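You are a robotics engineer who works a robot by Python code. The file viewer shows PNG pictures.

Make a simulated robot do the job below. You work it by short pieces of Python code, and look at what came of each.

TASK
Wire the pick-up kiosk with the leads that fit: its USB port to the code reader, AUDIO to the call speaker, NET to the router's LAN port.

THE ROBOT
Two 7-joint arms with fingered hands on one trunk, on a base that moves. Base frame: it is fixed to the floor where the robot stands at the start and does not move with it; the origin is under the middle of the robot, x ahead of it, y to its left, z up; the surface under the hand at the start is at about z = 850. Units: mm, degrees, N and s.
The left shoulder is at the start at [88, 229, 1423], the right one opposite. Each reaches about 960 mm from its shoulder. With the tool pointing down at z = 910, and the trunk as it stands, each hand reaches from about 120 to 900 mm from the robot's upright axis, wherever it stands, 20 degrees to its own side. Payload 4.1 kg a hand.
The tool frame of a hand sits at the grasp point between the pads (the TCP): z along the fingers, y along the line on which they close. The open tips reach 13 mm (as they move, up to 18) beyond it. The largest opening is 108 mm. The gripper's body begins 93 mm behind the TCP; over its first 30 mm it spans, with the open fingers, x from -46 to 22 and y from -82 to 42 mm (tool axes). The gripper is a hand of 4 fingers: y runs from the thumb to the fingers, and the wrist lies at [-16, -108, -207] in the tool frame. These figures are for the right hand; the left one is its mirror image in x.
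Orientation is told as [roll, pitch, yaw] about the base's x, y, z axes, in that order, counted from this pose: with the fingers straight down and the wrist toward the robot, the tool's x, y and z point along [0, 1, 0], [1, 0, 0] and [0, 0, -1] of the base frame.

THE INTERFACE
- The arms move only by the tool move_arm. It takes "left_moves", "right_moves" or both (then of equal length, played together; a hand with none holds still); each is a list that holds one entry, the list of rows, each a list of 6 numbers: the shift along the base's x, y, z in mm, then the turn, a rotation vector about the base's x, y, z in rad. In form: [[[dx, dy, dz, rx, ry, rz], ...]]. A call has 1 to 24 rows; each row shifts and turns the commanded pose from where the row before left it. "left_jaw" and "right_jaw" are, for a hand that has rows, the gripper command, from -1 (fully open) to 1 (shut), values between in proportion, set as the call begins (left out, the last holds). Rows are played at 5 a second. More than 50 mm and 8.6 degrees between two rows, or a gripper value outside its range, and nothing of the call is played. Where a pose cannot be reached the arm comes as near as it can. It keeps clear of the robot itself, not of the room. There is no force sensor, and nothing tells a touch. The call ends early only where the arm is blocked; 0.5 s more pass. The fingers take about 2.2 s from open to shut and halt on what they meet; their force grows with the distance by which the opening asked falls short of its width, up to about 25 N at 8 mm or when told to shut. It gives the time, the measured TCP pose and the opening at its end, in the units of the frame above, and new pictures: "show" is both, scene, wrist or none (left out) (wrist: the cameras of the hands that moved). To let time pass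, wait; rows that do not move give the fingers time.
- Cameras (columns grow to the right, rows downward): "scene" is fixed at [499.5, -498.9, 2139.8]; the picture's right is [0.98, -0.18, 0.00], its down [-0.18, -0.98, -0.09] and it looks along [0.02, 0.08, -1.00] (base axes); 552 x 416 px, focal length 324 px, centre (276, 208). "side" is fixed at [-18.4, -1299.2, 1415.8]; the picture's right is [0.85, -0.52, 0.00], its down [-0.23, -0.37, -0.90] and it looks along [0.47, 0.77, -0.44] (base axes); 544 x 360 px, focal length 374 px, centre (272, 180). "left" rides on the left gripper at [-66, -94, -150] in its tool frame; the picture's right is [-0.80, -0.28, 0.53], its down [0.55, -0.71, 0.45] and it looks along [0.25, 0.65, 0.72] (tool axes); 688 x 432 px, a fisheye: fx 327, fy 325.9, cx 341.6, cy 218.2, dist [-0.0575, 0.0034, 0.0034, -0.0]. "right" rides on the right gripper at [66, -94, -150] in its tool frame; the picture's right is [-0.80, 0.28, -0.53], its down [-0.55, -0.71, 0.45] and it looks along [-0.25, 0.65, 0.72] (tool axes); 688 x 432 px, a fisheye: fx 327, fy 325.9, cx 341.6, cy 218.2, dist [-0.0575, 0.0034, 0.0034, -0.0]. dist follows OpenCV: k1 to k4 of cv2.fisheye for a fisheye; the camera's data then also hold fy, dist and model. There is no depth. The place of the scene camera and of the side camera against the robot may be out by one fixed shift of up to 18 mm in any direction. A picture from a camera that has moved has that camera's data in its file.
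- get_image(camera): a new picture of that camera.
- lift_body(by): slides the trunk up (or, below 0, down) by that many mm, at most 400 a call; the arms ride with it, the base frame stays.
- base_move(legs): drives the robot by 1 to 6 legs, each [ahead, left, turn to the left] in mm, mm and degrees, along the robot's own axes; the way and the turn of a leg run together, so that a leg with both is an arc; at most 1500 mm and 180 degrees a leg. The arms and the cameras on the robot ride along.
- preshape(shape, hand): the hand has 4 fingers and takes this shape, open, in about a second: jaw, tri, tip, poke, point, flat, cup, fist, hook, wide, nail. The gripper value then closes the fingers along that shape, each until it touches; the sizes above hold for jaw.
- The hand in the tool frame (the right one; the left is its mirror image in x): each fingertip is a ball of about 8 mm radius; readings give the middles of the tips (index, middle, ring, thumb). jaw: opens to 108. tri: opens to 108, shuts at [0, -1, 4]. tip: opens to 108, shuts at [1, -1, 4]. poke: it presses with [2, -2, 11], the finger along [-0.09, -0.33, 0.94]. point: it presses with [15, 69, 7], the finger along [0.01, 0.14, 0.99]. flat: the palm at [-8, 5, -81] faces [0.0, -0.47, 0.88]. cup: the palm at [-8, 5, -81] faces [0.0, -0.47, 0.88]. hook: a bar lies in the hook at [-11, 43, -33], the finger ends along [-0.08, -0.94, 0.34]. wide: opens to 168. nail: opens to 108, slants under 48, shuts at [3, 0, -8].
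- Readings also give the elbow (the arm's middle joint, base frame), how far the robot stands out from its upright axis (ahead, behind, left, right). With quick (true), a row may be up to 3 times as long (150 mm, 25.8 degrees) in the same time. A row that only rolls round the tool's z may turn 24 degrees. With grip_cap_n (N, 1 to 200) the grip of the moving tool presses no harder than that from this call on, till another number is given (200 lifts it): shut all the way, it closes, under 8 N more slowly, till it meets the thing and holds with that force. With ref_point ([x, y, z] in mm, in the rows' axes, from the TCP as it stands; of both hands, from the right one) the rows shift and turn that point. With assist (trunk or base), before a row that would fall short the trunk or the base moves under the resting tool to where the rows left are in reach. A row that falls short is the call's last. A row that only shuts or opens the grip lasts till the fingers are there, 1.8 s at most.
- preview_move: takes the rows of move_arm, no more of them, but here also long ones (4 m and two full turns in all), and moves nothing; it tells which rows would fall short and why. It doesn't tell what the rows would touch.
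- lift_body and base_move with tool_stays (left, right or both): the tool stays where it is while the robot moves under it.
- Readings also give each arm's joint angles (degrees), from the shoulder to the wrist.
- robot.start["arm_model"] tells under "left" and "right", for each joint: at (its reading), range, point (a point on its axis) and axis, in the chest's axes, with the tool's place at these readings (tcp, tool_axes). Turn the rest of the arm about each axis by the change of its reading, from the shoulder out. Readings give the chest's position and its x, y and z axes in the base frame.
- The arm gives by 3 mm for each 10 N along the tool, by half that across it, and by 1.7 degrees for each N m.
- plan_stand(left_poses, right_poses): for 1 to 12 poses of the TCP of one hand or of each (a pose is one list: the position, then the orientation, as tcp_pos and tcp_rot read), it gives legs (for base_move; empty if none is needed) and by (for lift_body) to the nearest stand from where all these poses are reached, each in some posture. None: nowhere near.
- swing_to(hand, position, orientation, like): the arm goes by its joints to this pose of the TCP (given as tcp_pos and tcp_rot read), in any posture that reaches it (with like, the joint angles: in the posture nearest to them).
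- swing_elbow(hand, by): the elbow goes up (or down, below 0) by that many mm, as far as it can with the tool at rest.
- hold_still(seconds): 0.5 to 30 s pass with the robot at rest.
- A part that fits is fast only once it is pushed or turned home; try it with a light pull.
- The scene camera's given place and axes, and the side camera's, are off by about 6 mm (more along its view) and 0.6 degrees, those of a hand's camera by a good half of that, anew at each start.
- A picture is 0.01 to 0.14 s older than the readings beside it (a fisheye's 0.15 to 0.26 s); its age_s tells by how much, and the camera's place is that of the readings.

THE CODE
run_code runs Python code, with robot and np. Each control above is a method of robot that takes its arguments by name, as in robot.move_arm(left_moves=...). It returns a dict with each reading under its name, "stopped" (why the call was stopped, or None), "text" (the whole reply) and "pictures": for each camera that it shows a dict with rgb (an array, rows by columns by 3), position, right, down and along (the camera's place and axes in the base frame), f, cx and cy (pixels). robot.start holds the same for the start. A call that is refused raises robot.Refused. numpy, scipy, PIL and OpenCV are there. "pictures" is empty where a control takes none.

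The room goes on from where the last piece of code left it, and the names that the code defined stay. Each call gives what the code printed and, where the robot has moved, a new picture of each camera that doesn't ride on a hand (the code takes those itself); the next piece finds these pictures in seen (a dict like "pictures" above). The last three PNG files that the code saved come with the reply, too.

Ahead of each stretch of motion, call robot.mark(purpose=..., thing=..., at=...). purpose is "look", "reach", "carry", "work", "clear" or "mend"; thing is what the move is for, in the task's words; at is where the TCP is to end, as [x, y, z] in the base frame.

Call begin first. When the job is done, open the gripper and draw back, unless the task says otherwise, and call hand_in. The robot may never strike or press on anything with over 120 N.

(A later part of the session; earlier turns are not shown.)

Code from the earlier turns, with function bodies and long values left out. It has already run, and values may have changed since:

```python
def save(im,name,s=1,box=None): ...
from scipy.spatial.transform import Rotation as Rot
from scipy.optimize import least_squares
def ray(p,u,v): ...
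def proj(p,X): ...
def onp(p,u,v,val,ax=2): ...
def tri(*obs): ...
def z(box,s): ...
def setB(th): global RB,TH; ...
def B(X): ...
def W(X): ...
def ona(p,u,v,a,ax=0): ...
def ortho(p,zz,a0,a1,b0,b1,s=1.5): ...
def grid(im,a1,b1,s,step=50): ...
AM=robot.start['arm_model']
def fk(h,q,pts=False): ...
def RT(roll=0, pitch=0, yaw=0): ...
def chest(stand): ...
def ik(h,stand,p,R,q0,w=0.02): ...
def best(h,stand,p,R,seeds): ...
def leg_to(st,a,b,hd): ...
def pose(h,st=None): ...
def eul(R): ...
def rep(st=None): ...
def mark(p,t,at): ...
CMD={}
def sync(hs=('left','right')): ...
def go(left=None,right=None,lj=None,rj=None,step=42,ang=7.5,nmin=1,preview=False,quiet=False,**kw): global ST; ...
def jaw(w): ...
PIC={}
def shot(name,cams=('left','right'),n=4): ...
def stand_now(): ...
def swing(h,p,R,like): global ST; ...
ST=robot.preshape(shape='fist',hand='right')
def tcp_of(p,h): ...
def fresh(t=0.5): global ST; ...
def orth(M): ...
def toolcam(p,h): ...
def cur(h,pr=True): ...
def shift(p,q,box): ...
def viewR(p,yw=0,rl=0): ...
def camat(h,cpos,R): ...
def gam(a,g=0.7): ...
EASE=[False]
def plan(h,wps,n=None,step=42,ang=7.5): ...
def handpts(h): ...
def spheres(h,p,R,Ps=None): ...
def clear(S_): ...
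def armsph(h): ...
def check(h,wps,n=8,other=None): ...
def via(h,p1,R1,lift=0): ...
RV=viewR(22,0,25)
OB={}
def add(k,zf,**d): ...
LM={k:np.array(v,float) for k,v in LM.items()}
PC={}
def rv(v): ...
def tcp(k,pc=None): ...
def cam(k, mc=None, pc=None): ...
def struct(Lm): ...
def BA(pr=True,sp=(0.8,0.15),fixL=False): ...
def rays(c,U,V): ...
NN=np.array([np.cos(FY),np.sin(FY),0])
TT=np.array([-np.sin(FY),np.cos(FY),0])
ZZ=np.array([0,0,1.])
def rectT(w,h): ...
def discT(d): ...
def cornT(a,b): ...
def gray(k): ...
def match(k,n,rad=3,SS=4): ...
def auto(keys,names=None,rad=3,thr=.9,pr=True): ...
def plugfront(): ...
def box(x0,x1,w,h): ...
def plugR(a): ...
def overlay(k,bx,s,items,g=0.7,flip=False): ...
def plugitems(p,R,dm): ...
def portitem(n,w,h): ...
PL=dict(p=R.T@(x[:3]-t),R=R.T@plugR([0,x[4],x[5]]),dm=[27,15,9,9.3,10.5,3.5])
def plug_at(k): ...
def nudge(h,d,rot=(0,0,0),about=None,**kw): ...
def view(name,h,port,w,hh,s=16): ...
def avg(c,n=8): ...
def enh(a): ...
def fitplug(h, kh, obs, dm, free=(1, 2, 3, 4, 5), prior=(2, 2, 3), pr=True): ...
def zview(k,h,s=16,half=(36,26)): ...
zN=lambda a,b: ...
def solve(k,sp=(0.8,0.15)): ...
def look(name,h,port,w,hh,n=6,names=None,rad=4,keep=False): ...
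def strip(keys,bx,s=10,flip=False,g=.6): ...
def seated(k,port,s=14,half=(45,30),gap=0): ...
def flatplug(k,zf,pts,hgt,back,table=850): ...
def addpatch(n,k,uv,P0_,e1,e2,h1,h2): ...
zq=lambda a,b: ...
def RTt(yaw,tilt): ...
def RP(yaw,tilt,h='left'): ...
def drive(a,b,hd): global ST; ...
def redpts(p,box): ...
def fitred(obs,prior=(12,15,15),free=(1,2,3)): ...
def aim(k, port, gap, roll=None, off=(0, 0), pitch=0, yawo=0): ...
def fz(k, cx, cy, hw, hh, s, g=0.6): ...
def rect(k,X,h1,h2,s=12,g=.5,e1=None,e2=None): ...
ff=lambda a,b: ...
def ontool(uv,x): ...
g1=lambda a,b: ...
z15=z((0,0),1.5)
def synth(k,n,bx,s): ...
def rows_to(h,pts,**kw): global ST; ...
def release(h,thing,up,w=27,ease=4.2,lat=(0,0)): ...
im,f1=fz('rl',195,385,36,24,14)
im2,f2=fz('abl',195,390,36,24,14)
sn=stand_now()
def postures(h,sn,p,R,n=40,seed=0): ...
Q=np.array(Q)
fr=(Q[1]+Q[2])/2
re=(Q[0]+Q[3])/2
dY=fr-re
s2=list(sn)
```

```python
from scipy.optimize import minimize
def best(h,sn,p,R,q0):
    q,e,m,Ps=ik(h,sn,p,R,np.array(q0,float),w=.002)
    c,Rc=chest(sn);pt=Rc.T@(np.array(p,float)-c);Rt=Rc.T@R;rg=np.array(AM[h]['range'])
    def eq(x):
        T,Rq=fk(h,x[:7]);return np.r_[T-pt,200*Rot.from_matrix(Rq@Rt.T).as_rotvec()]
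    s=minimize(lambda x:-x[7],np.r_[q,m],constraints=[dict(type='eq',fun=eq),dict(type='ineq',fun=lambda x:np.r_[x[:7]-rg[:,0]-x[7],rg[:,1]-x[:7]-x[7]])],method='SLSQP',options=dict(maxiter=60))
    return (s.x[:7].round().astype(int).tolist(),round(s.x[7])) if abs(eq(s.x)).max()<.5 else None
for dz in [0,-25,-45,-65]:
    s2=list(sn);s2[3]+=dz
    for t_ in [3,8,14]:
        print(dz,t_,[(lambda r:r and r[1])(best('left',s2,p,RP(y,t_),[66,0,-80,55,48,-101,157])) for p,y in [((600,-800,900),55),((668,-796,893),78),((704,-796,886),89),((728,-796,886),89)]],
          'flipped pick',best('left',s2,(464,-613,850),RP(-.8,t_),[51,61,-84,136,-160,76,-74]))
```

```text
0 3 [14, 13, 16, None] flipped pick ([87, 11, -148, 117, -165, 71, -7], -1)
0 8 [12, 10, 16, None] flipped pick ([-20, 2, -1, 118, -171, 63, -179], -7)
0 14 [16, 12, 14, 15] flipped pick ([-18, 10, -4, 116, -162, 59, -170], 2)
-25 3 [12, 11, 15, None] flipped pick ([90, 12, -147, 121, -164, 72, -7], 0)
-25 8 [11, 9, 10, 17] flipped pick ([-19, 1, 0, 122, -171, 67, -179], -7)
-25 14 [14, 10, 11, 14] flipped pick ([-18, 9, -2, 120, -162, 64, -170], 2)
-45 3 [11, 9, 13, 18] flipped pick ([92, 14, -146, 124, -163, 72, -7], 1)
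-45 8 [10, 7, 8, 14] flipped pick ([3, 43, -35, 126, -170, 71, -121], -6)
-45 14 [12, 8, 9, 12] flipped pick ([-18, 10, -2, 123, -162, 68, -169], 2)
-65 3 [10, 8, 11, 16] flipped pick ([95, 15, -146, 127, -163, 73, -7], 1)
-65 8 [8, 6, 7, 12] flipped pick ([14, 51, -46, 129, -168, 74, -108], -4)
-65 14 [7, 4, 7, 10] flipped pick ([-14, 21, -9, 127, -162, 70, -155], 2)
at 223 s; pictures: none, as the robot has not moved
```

```python
RG=RP(-.8,8);gY=fr-dY/np.linalg.norm(dY)*19.5;gY[2]=930;print(gY)
wl=[((565,-645,960),RP(36,9)),(gY,RG)];rw=[((603,-927,1005),RV)]
S2=check('right',rw,2);check('left',wl,5,other=S2)
mark('reach','network lead, near plug',(gY[0],gY[1],850))
EASE[0]=True
go(left=wl,right=rw,lj=jaw(28))
z0=ST['chest position'][2];ST=robot.lift_body(by=-35);sync();rep()
shot('ac',n=6)
u=proj(cam('acl'),fr+[0,12,-5]).round().astype(int)
im,f1=fz('acl',u[0],u[1],45,35,13);save(im,'a.png')
save(np.vstack([gam(PIC['acl']['rgb'],.8),gam(PIC['acr']['rgb'],.8)[::-1,::-1]]),'c.png',1.5)
```

```text
[ 464.01 -614.73  930.  ]
[ 605. -870.  987.] [ 29.  33. -32.  76. 120. -75. 116.] err 0.0 mrg 40 [(73, 'table', 7), (150, 'router', 5)] arms 108
[ 603. -927. 1005.] [ 27.  37. -27.  76. 121. -81. 116.] err 0.0 mrg 34 [(112, 'table', 6), (166, 'router', 5)] arms 136
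[ 631. -666.  956.] [  56.   34.  -87.  108.   34. -107.  157.] err 0.1 mrg 8 [(84, 'tray', 0), (92, 'spk', 5)] arms 167
[ 590. -653.  960.] [  51.   40.  -88.  119.   23. -104.  146.] err 0.1 mrg 11 [(88, 'tray', 0), (109, 'table', 0)] arms 192
[ 548. -640.  959.] [ 41.  45. -84. 126.  10. -99. 130.] err 0.1 mrg 16 [(87, 'tray', 0), (108, 'table', 0)] arms 232
[ 506. -627.  949.] [ 28.  49. -78. 131.  -1. -90. 110.] err 0.0 mrg 13 [(81, 'tray', 0), (97, 'table', 0)] arms 280
[ 464. -615.  930.] [ 19.  54. -76. 133.  -8. -76.  97.] err 0.0 mrg 11 [(79, 'table', 0), (88, 'tray', 0)] arms 309
left [ 465.17 -616.19  929.8 ] [-7.9 -0.1 -0.6] dev [ 1.16 -1.46 -0.2 ] [ 0.1 -0.1  0.2] w 26.8 q [  51.8   56.9 -114.4  133.1   -9.5  -75.8  128.2]
right [ 601.79 -926.14 1005.8 ] [-129.1   57.2  136. ] dev [-1.21  0.86  0.8 ] [ 0.11 -0.14 -0.02] w 0.0 q [ 29.9  41.4 -35.3  77.3 128.5 -75.8 112.6]
left [ 465.54 -616.05  895.1 ] [-7.9 -0.2 -0.6] w 26.8 q [  52.5   56.9 -115.2  133.1   -9.5  -75.8  128.8] elb [ 408.9  -267.77 1237.8 ]
right [ 601.11 -926.61  972.2 ] [-129.1   57.2  135.8] w 0.0 q [ 30.4  42.1 -36.4  77.4 129.6 -75.2 112.2] elb [  278.9  -1230.14  1121.8 ]
stand [  37.76 -745.72] -4.9 chest z 1354.2 t 228.0 stopped None
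at 228 s; pictures: scene, side, a.png, c.png
```

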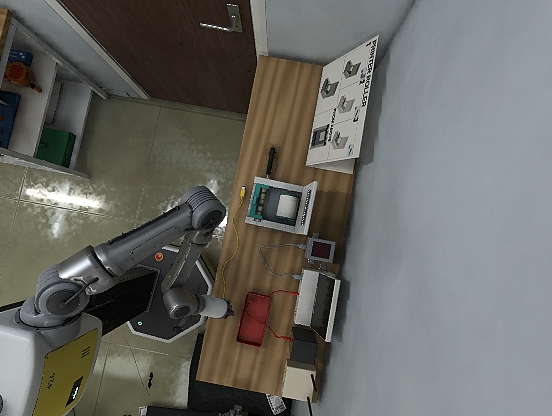

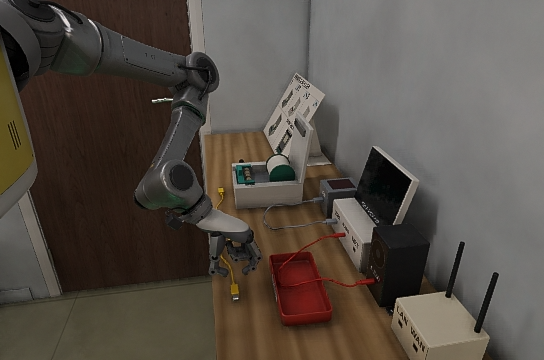

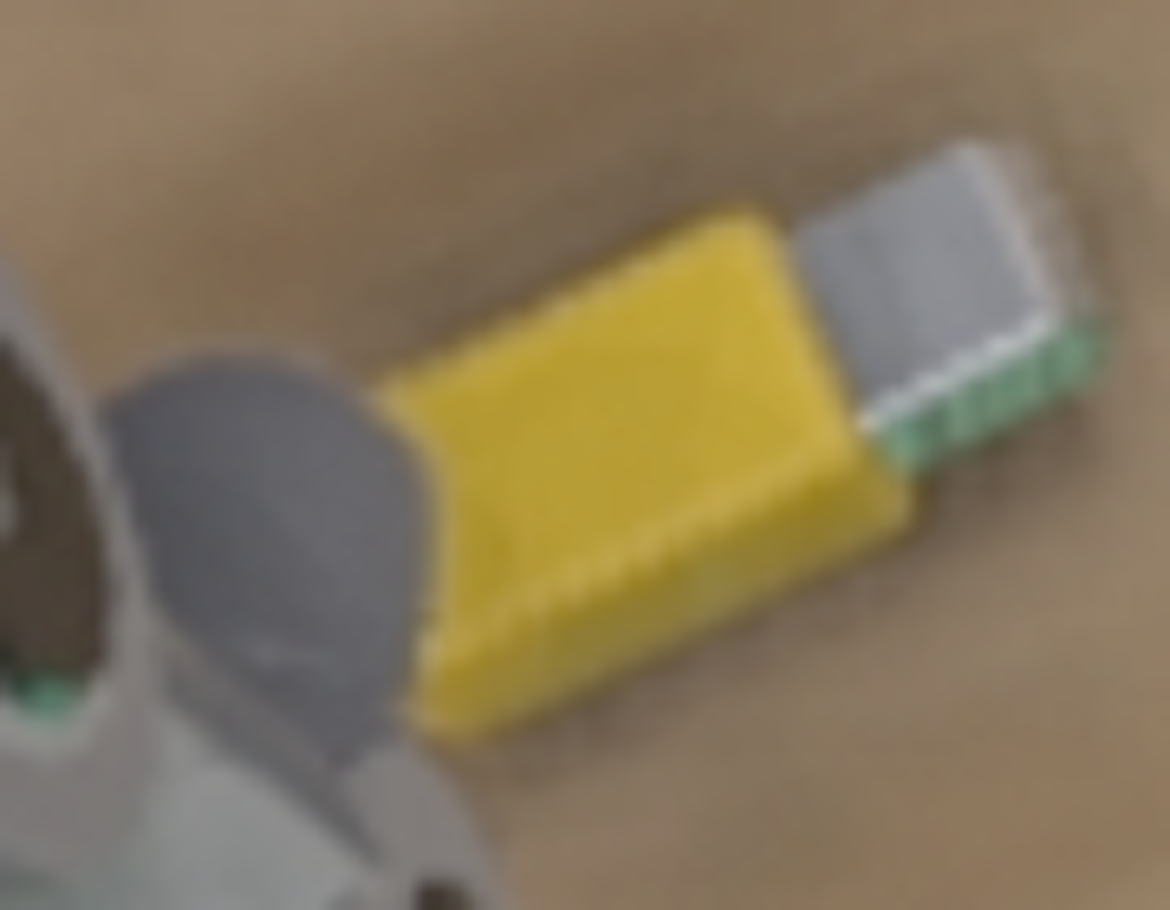

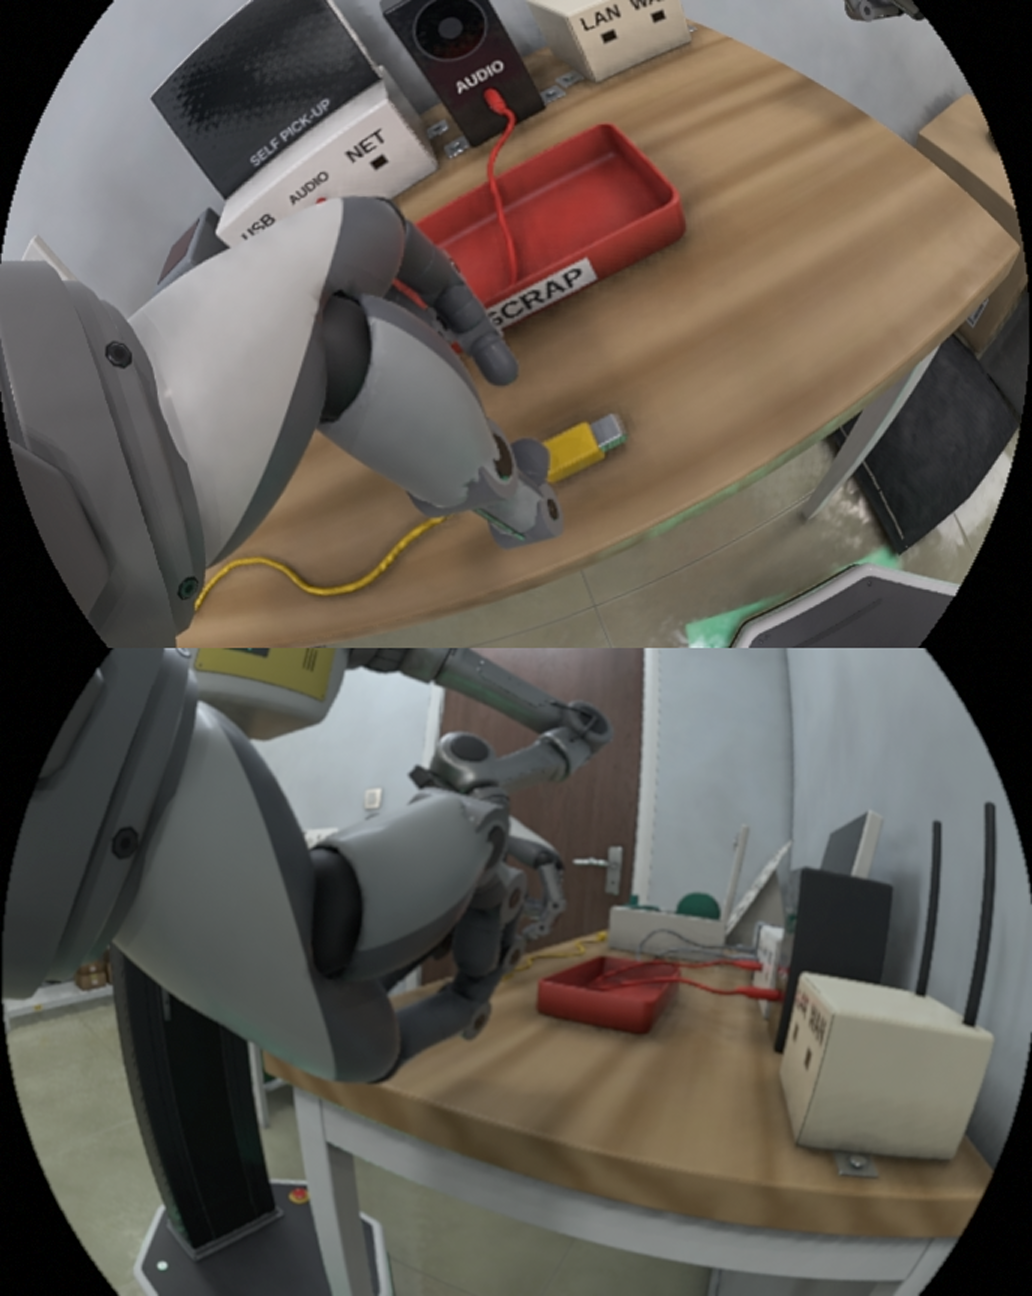

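```python
auto(['acl'],['kN','sL','LAN','s1','s2','s3'],4,thr=.87);solve('acl');auto(['acr'],['LAN','WAN','kN'],4);solve('acr');print(PC['acl'])
def fittable(obs,x0,dm,free=(0,1,2,3,4,5),zt=850):
    def un(x):
        d=np.array(dm,float);d[list(free)]+=x[3:];return np.array([x[0],x[1],zt+d[2]/2]),plugR([0,0,x[2]]),d
    def f(x):
        p,R,d=un(x);r=[];L_,w,hh,tl,tw,th=d
        pt=lambda c:p+R@(np.array([c[1]*L_,c[2]*w/2,c[3]*hh/2]) if c[0]=='b' else np.array([c[1]*tl,c[2]*tw/2,c[3]*th/2]))
        for k,zf,c0,c1,uvs,sg in obs:
            c=cam(k)
            if c1 is None: r+=list((proj(c,pt(c0))-zf(*uvs))/sg)
            else:
                a,b=proj(c,[pt(c0),pt(c1)]);n=np.array([a[1]-b[1],b[0]-a[0]]);n/=np.linalg.norm(n);r+=[n@(np.array(zf(*uv))-a)/sg for uv in uvs]
        return np.r_[r,x[3:]/.6]
    s=least_squares(f,np.r_[x0,np.zeros(len(free))]);p,R,d=un(s.x);print(p,s.x[2],d,s.fun.round(1));return p,R,d,s.x[2]
obs=[('acl',f1,('b',0,1,1),None,(754,197),.4),('acl',f1,('b',0,-1,1),None,(852,442),.5),('acl',f1,('b',0,-1,-1),None,(915,522),.4),('acl',f1,('b',-1,-1,-1),None,(440,755),.6),
('acl',f1,('b',0,1,1),('b',-1,1,1),[(385,383),(560,288),(700,218)],.3),('acl',f1,('b',0,-1,-1),('b',-1,-1,-1),[(500,728),(700,630),(870,545)],.3),
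('acl',f1,('t',1,1,1),None,(985,130),.6),('acl',f1,('t',1,-1,-1),None,(1122,358),.6),('acl',f1,('t',0,1,1),('t',1,1,1),[(810,222),(950,148)],.3),('acl',f1,('t',0,-1,-1),('t',1,-1,-1),[(925,468),(1085,385)],.3),('acl',f1,('t',0,-1,1),('t',1,-1,1),[(875,420),(1040,328)],.4)]
pY,RY,dmY,hY=fittable(obs,[463.7,-634.2,-90.8],[27,16,12,12,11.7,8])
u=proj(cam('acl'),fr+[0,12,-5]).round().astype(int)
save(overlay('acl',(u[0]-45,u[1]-35,u[0]+45,u[1]+35),13,plugitems(pY,RY,dmY)),'a.png')
print(tcp('acl')[0]-CMD['left'][0])
```

```text
acl [('kN', np.float64(1.0), [1.2, -0.6]), ('sL', np.float64(0.94), [1.2, -0.1]), ('LAN', np.float64(1.0), [1.3, 0.1]), ('s1', np.float64(0.89), [0.9, -0.7]), ('s2', np.float64(0.98), [1.1, -0.7]), ('s3', np.float64(0.97), [1.0, -0.7])]
acr [('LAN', np.float64(0.96), [1.1, 2.0]), ('WAN', np.float64(0.98), [1.2, 2.4])]
[-0.02  0.69  0.29 -0.08 -0.03  0.16]
[ 463.1  -634.69  856.09] -90.50199324317333 [27.69 15.44 12.18 12.51 11.6   8.32] [-1.6  0.1  0.9  1.1  1.1 -0.2  0.8 -0.3 -0.8  0.8  0.6 -0.3 -0.2  0.2  0.6 -0.5 -0.9  1.1  0.3  0.2  0.6  0.6  0.2 -0.9  1.1 -0.9  0.3  0.9 -0.2
  0.5]
[1.66 0.63 0.59]
at 228 s; pictures: a.png
```

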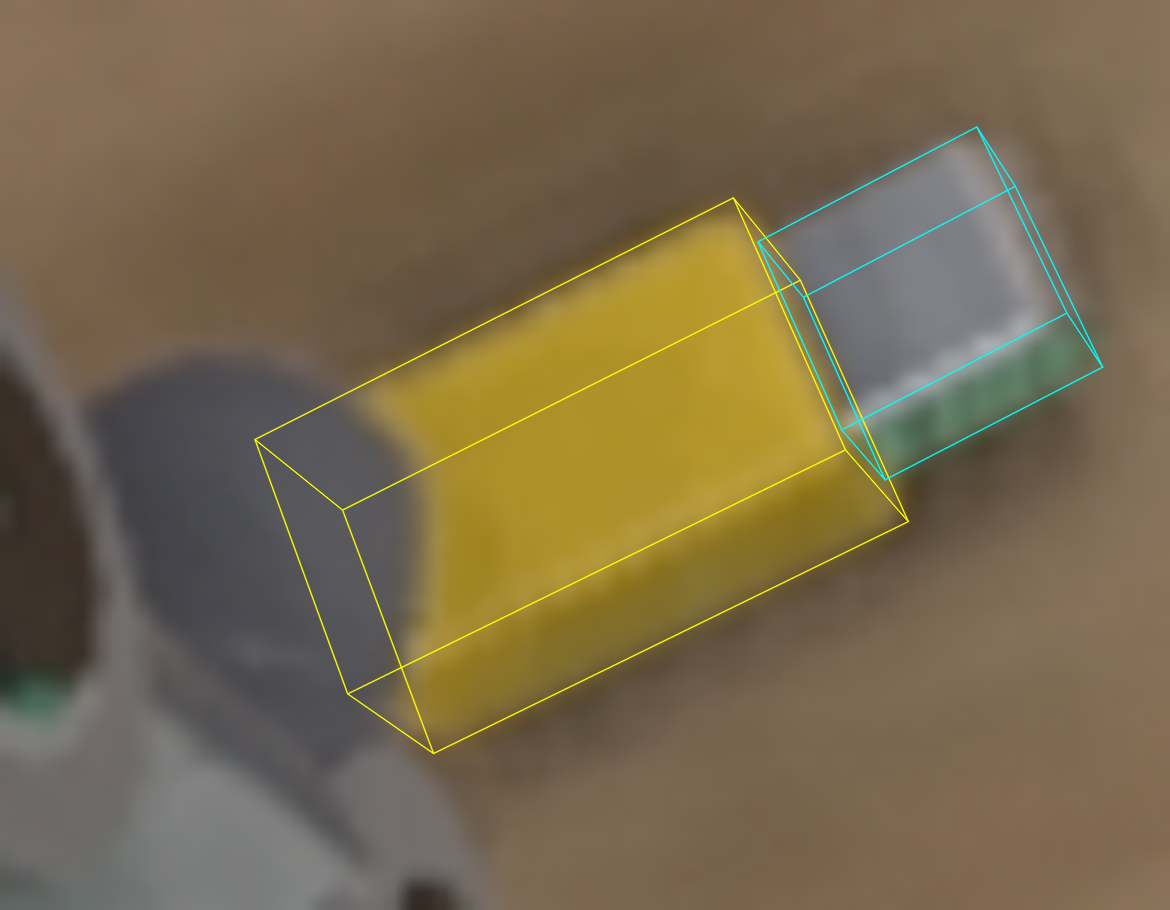

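```python
off=tcp('acl')[0]-CMD['left'][0];gp=pY-RY[:,0]*20-off;gp[0]-=.4;gp[2]=848.7
eR=tcp('acl')[1]@CMD['left'][1].T;RG=eR.T@RP(hY+90,8)
mark('reach','network lead, near plug',gp)
EASE[0]=True;go(left=[(gp,RG)],step=12)
shot('ad',cams=('left',),n=2)
EASE[0]=False
nudge('left',[0,0,0],lj=1.0,grip_cap_n=6)
shot('ae',cams=('left',),n=2)
mark('carry','network lead to the router',(668,-796,893))
nudge('left',[0,0,32],step=8,grip_cap_n=25)
shot('af',cams=('left',),n=4)
save(strip(['adl','ael','afl'],(315,225,415,295),8,g=.7),'a.png');print(ST['left_fingertips'])
```

```text
left [ 462.67 -614.34  850.4 ] [-7.9 -0.1 -1. ] dev [1.45 0.98 1.7 ] [-0.04 -0.06 -0.36] w 27.4 q [  48.9   54.4 -115.7  126.   -13.   -72.2  130.4]
left [ 462.68 -614.66  850.1 ] [-7.9 -0.1 -1. ] dev [1.46 0.67 1.4 ] [-0.04 -0.06 -0.36] w 12.7 q [  48.9   54.3 -115.6  125.9  -13.   -72.2  130.4]
left [ 461.42 -615.55  881.8 ] [-7.9  0.  -1.1] dev [ 0.19 -0.23  1.1 ] [-0.03  0.04 -0.46] w 11.9 q [  51.4   56.2 -115.6  131.5  -10.9  -74.9  129.1]
[[-3.0, 12.8, -8.4], [8.6, -3.2, -63.3], [26.9, -5.0, -71.5], [-0.4, -13.8, -9.3]]
at 232 s; pictures: scene, side, a.png
```

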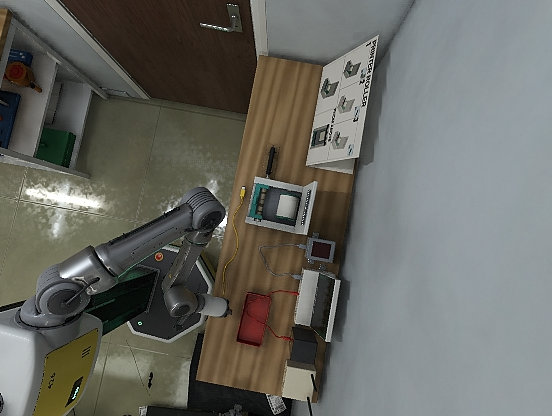

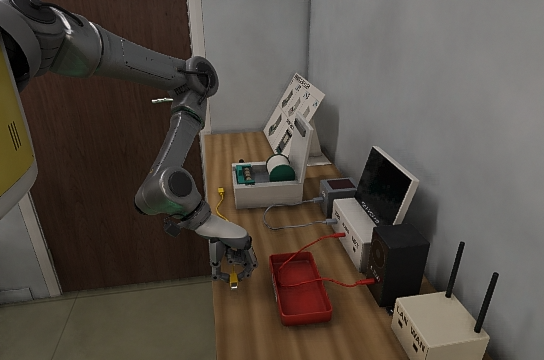

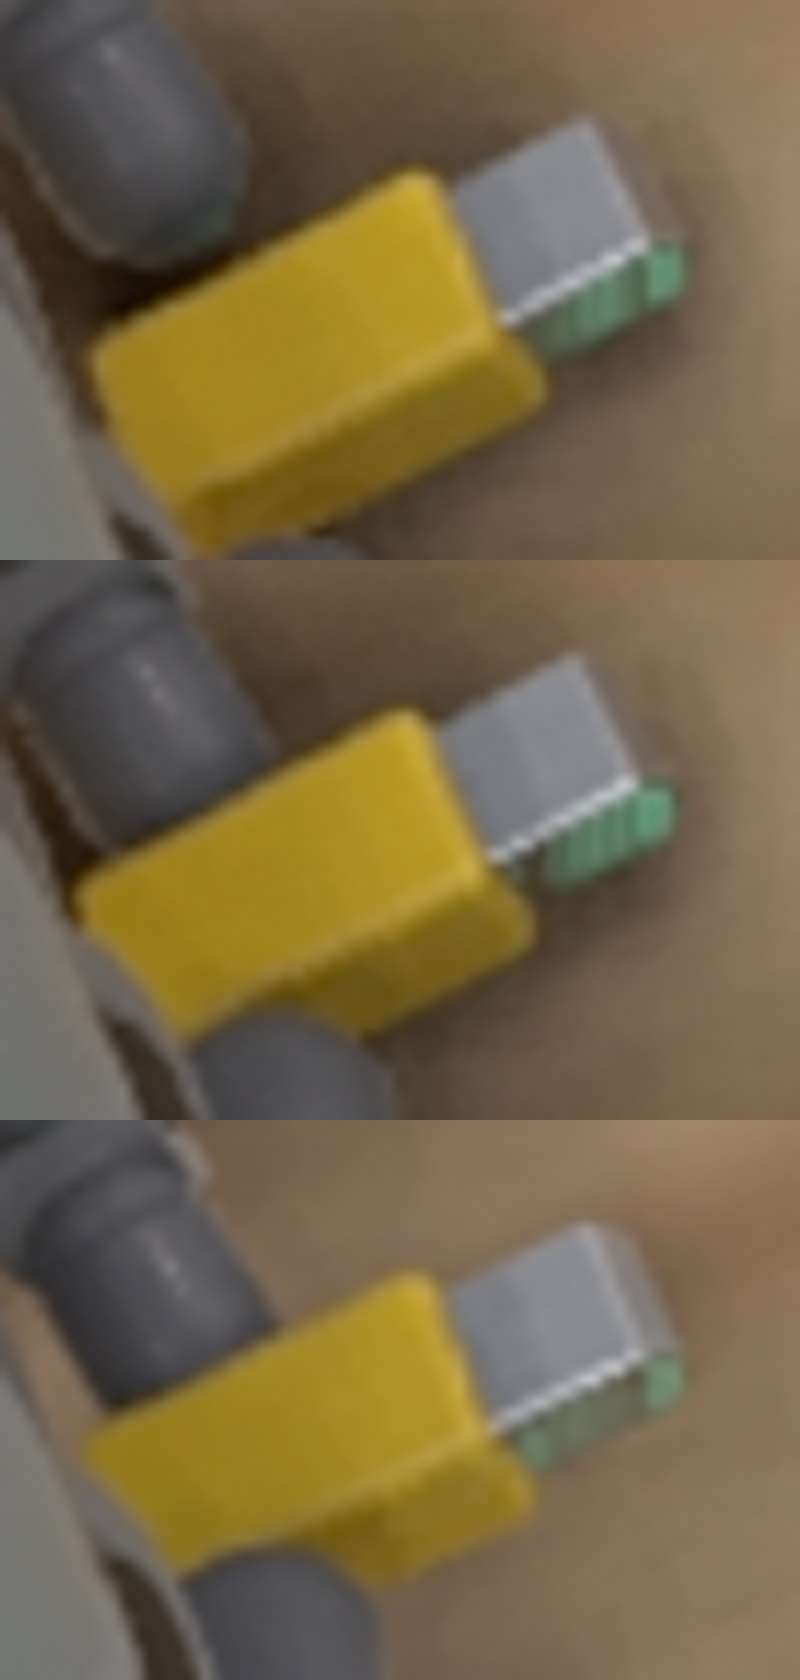

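```python
EASE[0]=True
wl=[((480,-715,895),RP(10,8)),((548,-782,897),RP(38,8)),((668,-798,895),RP(78,8))]
check('left',wl,7)
go(left=wl,step=26,ang=6,preview=True)
```

```text
[ 472. -690.  892.] [ 35.  42. -90. 129.  -4. -91. 114.] err 0.0 mrg 15 [(41, 'table', 0), (54, 'tray', 5)] arms 239
[ 491. -736.  896.] [  19.   23.  -68.  120.  -12. -100.   96.] err 0.1 mrg 15 [(45, 'table', 0), (46, 'tray', 0)] arms 195
[ 522. -769.  897.] [  8.   0. -50. 105. -30. -99.  81.] err 0.0 mrg 16 [(39, 'tray', 0), (46, 'table', 0)] arms 142
[ 556. -784.  897.] [  12.   -8.  -44.   94.  -35. -101.   88.] err 0.1 mrg 14 [(46, 'table', 0), (47, 'tray', 0)] arms 97
[ 591. -791.  897.] [  19.  -11.  -41.   84.  -34. -105.   99.] err 0.1 mrg 10 [(46, 'table', 0), (51, 'tray', 0)] arms 61
[ 628. -796.  896.] [  28.  -13.  -37.   71.  -30. -108.  112.] err 0.1 mrg 7 [(45, 'table', 0), (53, 'tray', 5)] arms 52
[ 668. -798.  895.] [  39.  -14.  -35.   57.  -21. -110.  126.] err 0.1 mrg 5 [(44, 'table', 0), (55, 'tray', 9)] arms 43
23 every row is in reach
left fingertips at the last pose, as now bent (base frame): [[359.0, -970.0, 904.0], [333.0, -973.0, 957.0], [316.0, -964.0, 962.0], [342.0, -992.0, 905.0]]
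at 232 s; pictures: scene, side
```

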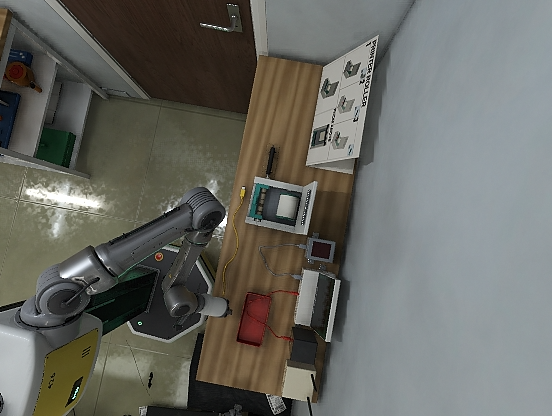

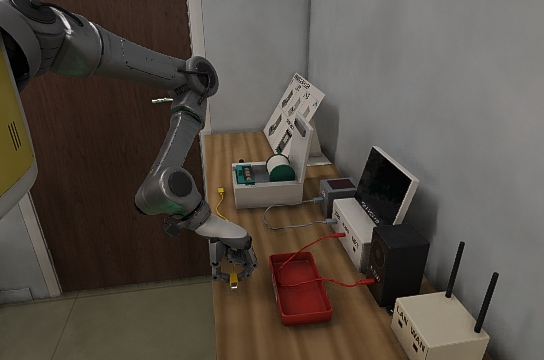

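```python
go(left=wl,step=26,ang=6)
shot('ag',n=6)
auto(['agl'],['LAN','WAN','sL','kN','p1','p2','p4','p5'],4,thr=.87);auto(['agr'],['LAN','WAN','kN'],4,thr=.87)
solve('agl');solve('agr')
PL.update(p=np.array([-20.5,0,-4.5]),R=np.diag([-1,1,-1.])@plugR([0,9,-2]),dm=list(dmY))
view('ag','left','LAN',13,9)
save(np.vstack([gam(PIC['agl']['rgb'],.8),gam(PIC['agr']['rgb'],.8)[::-1,::-1]]),'c.png',1.5)
```

```text
left [ 667.63 -796.02  897.  ] [-8.1 -0.1 77.9] dev [-0.37  1.98  2.  ] [ 0.08 -0.12 -0.1 ] w 11.5 q [  56.6    6.3  -74.5   71.8   34.7 -112.9  158.1]
agl [('LAN', np.float64(0.99), [0.1, -1.0]), ('WAN', np.float64(0.99), [-0.2, -1.6]), ('sL', np.float64(0.9), [0.7, -0.2]), ('kN', np.float64(0.98), [0.4, -0.1])]
agr [('LAN', np.float64(0.96), [0.6, -0.2]), ('WAN', np.float64(0.98), [0.7, -0.5])]
tip - port (n,t,z) [-43.55  -8.86  14.25] plug rpy [  0.35   0.82 -14.16] tcp-cmd [1.51 0.63 1.79]
at 238 s; pictures: scene, side, a.png, b.png, c.png
```

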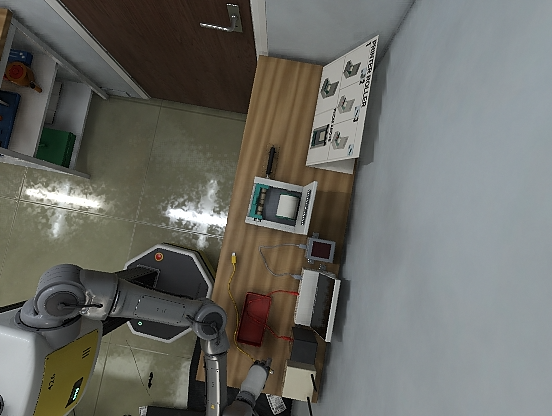

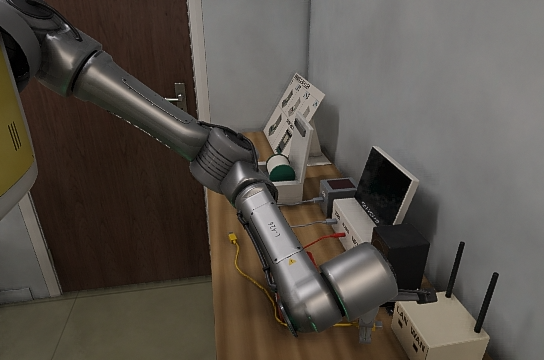

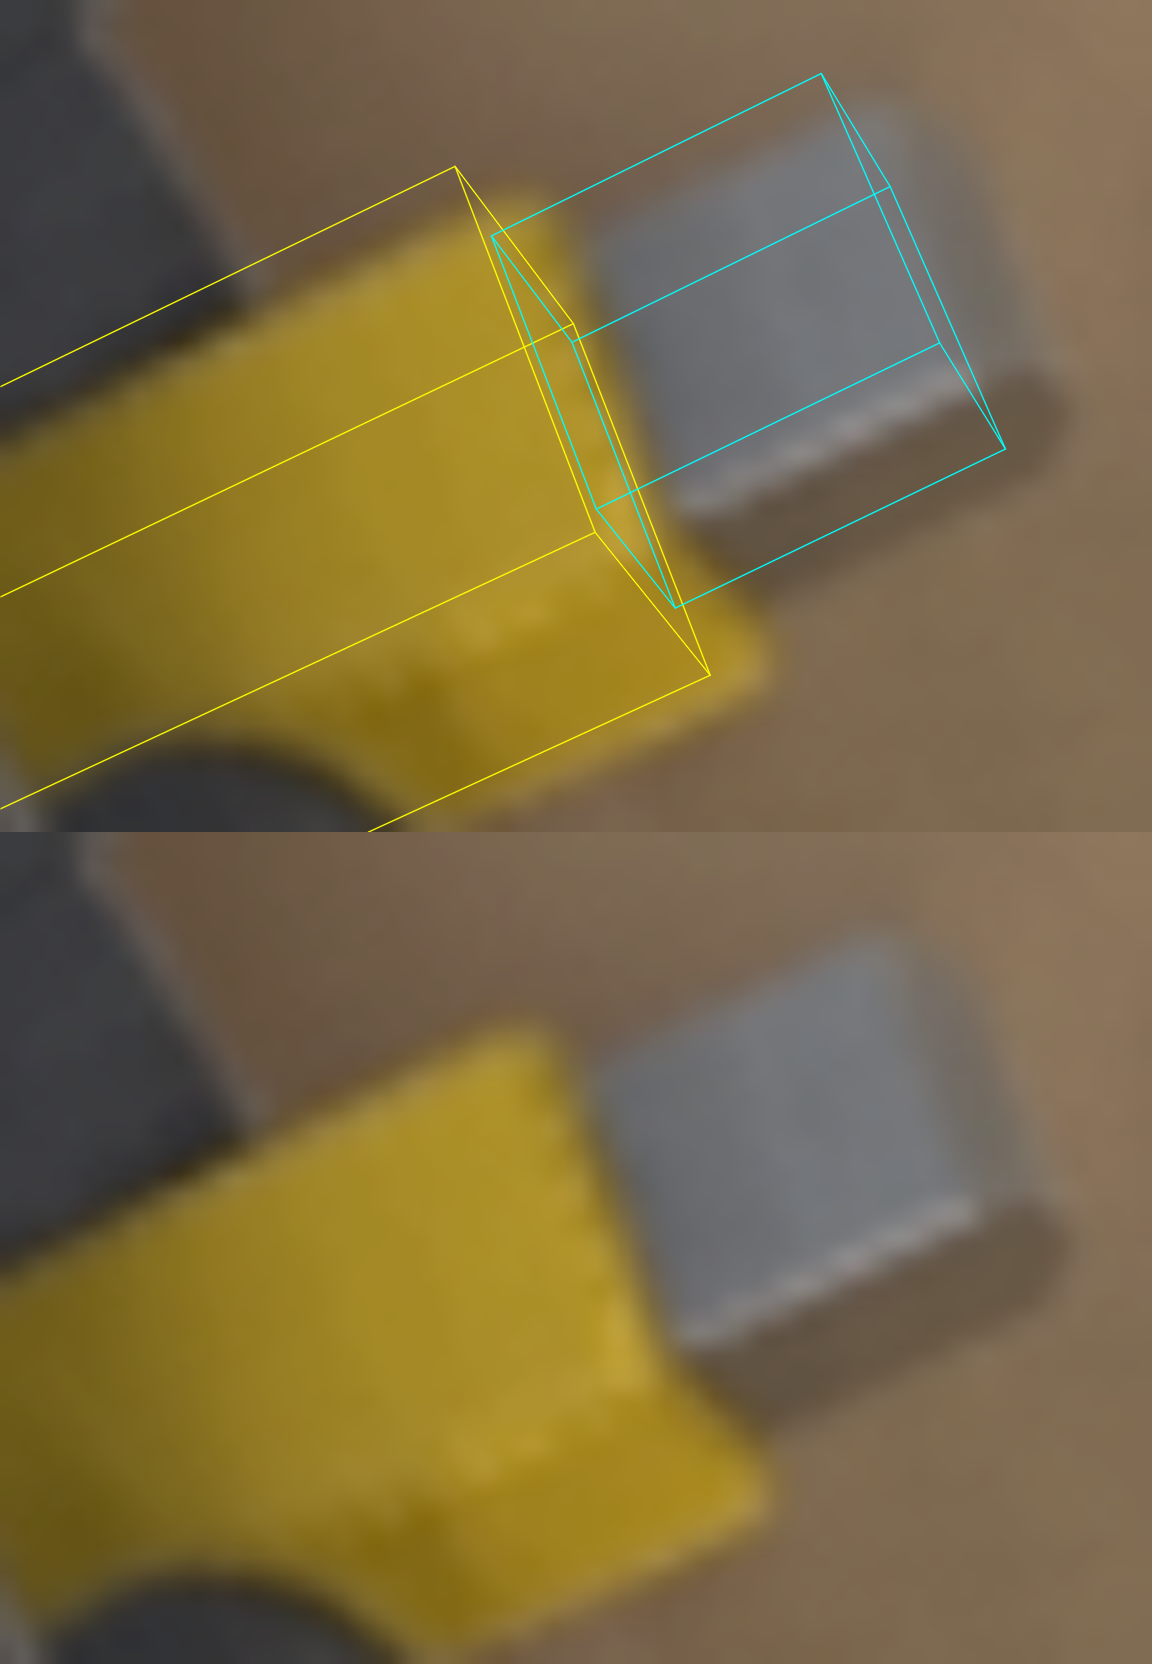

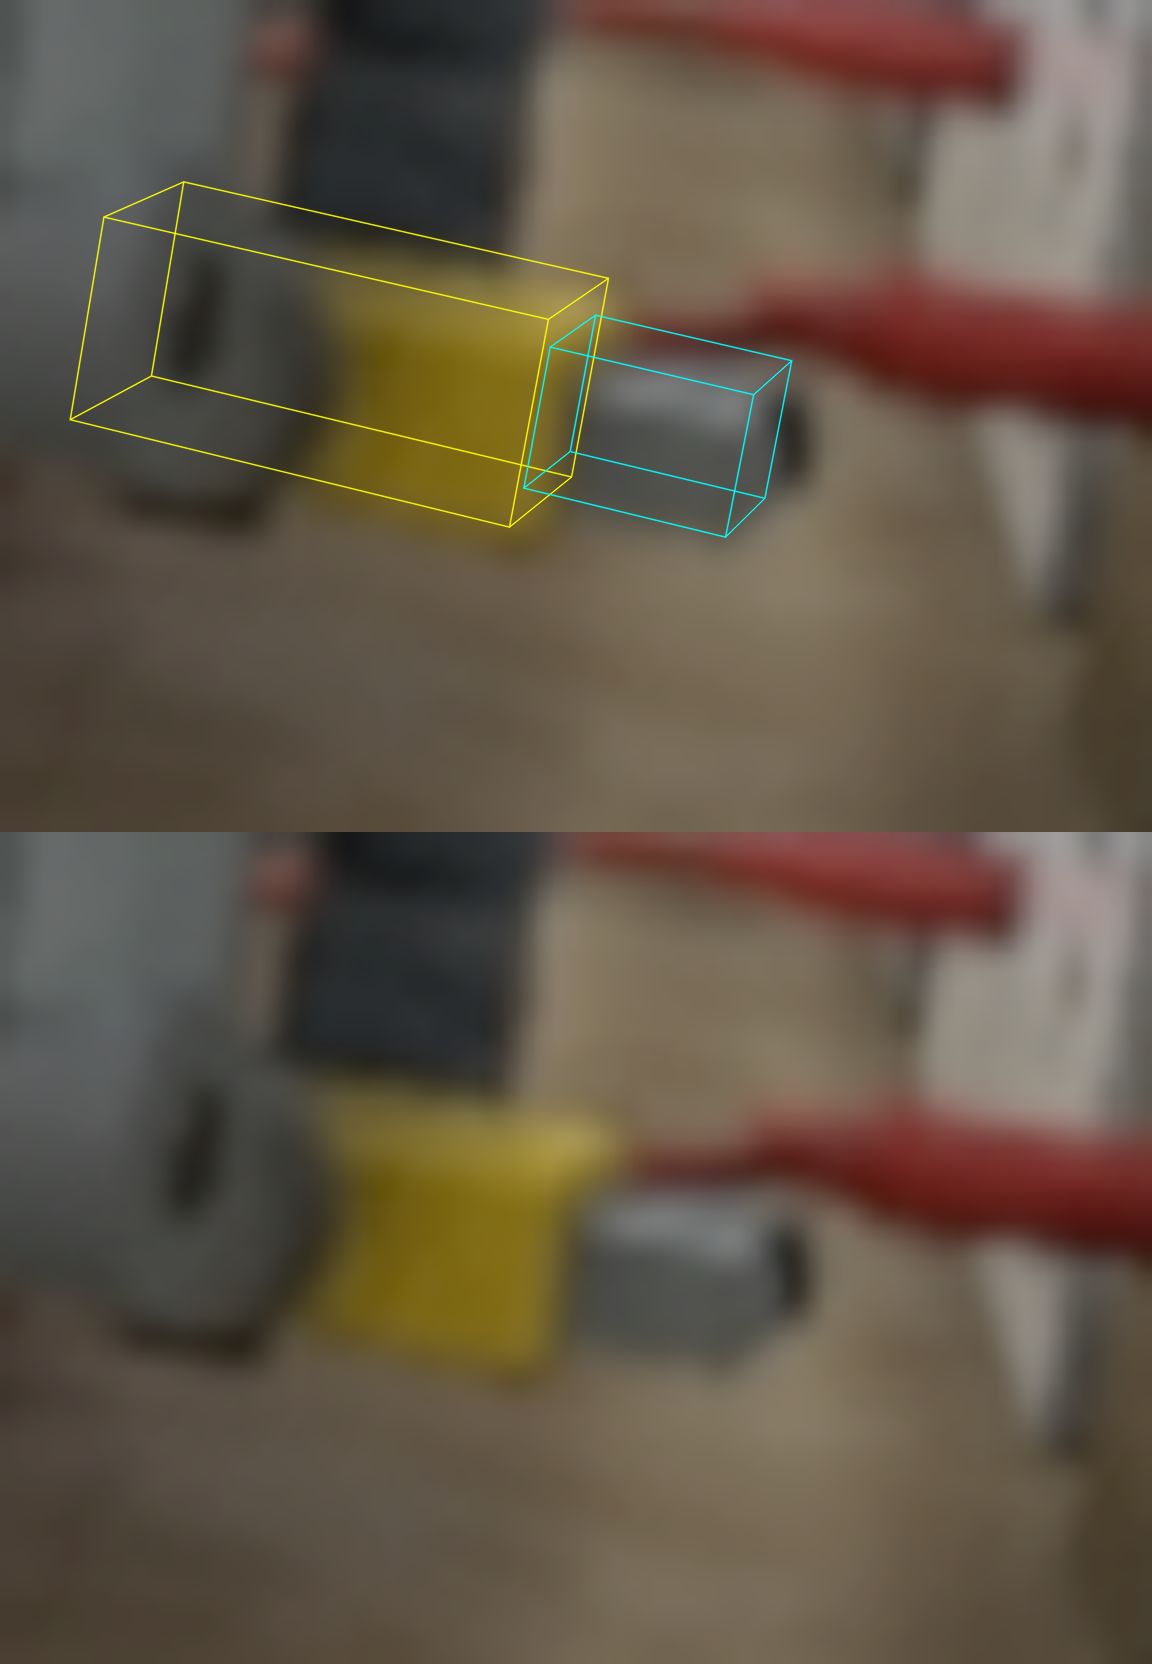

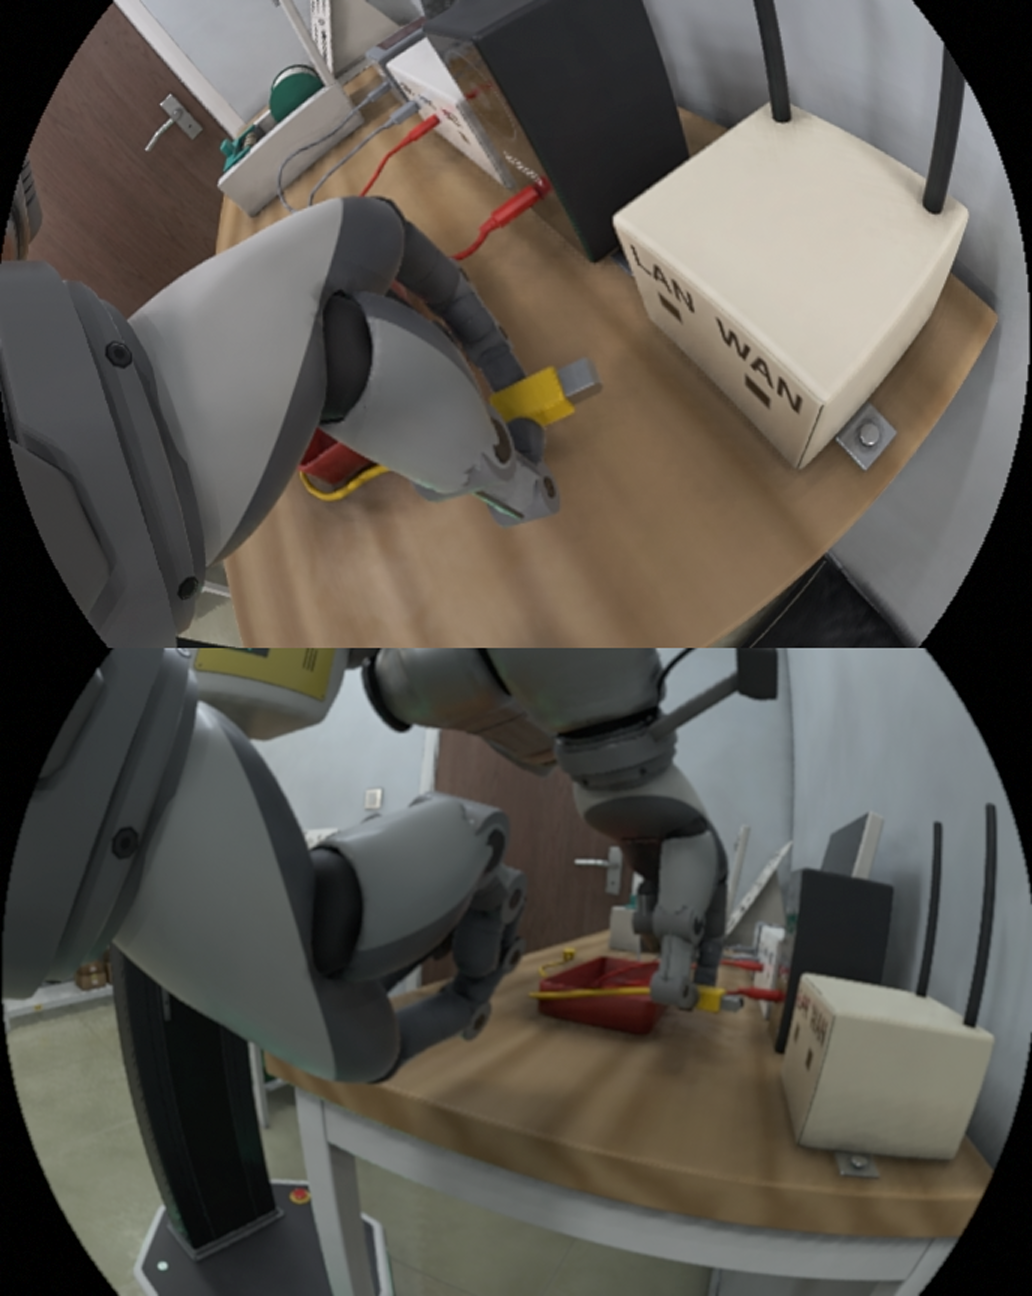

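```python
zl=zview('agl','left');zr=zview('agr','left')
for n in ['sL']: OB.pop(('agl',n),None)
BA(False);print(LM['LAN'],LM['WAN'],PC['agl'],PC['agr'])
def E(part,y,z_): return ((part,0,y,z_),(part,-1 if part=='b' else 1,y,z_))
obs=[('agl',zl,*E('b',1,1),[(20,1262),(250,1135),(480,1022)],.25),('agl',zl,*E('b',-1,1),[(460,1470),(560,1430),(640,1392)],.6),('agl',zl,*E('b',-1,-1),[(470,1652),(620,1587),(745,1530)],.3),
('agl',zl,('b',0,1,1),('b',0,-1,1),[(578,1080),(655,1320)],.4),('agl',zl,('b',0,-1,1),('b',0,-1,-1),[(700,1400),(755,1465)],.5),
('agl',zl,*E('t',1,1),[(610,1058),(730,998),(850,935)],.3),('agl',zl,*E('t',-1,1),[(700,1338),(830,1275),(960,1210)],.3),('agl',zl,*E('t',-1,-1),[(790,1428),(900,1372),(1020,1312)],.3),('agl',zl,('t',1,-1,0),None,(1080,1243),.6),
('agr',zr,*E('b',1,1),[(340,1078),(480,1098),(590,1116)],.4),('agr',zr,*E('b',-1,1),[(370,1150),(540,1187)],.6),('agr',zr,*E('b',-1,-1),[(340,1347),(500,1382)],.35),('agr',zr,('b',0,-1,1),('b',0,-1,-1),[(575,1225),(557,1340)],.5),
('agr',zr,*E('t',-1,1),[(610,1242),(740,1272)],.5),('agr',zr,*E('t',-1,-1),[(600,1350),(715,1372)],.5)]
fitplug('left',None,obs,[27.7,15.5,12.2,12.5,11.6,8.2],free=(1,2,3,4,5),prior=(4,20,10))
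view('ag','left','LAN',13,9)
print(tri((cam('agl'),*z15(781,116)),(cam('wl'),*z15(992,443)),(cam('abl'),*z15(955,333)),(cam('rl'),*z15(565,21))))
save(gam(PIC['agl']['rgb'],1.0),'c.png',4,(390,50,688,330))
```

```text
[ 744.26 -796.64  889.97] [ 743.56 -848.54  889.91] [-0.62 -0.54  0.18  0.03 -0.01 -0.02] [ 0.3   0.16  0.38 -0.04 -0.05 -0.01]
p [-22.78  -1.52  -3.54] ang [ 0.97  7.53 -2.74] dims [27.7  15.46 12.22 12.83 11.64  7.78] sd [0.17 0.12 0.16 0.73 0.88 0.64] res [-2.1  1.1  1.3  0.5 -0.2 -0.1  0.8  0.  -0.1 -1.2  0.9  0.5  0.6  0.5  0.4 -0.2 -0.9 -0.8 -1.1  1.2  0.7  0.4 -1.3 -1.7 -0.2  1.1  1.7 -0.9 -1.
  0.3  0.4 -0.2 -0.3  2.3  2.6 -1.  -1.4  0.2  0.4 -0.3 -0.1  0.   0.7  0.1 -0.8]
tip - port (n,t,z) [-40.86 -10.51  13.38] plug rpy [  1.43  -0.62 -14.91] tcp-cmd [1.61 0.94 1.47]
(array([ 837.8 , -784.73,  927.37]), [0.9, 0.9, 1.5, 1.4])
at 238 s; pictures: a.png, b.png, c.png
```

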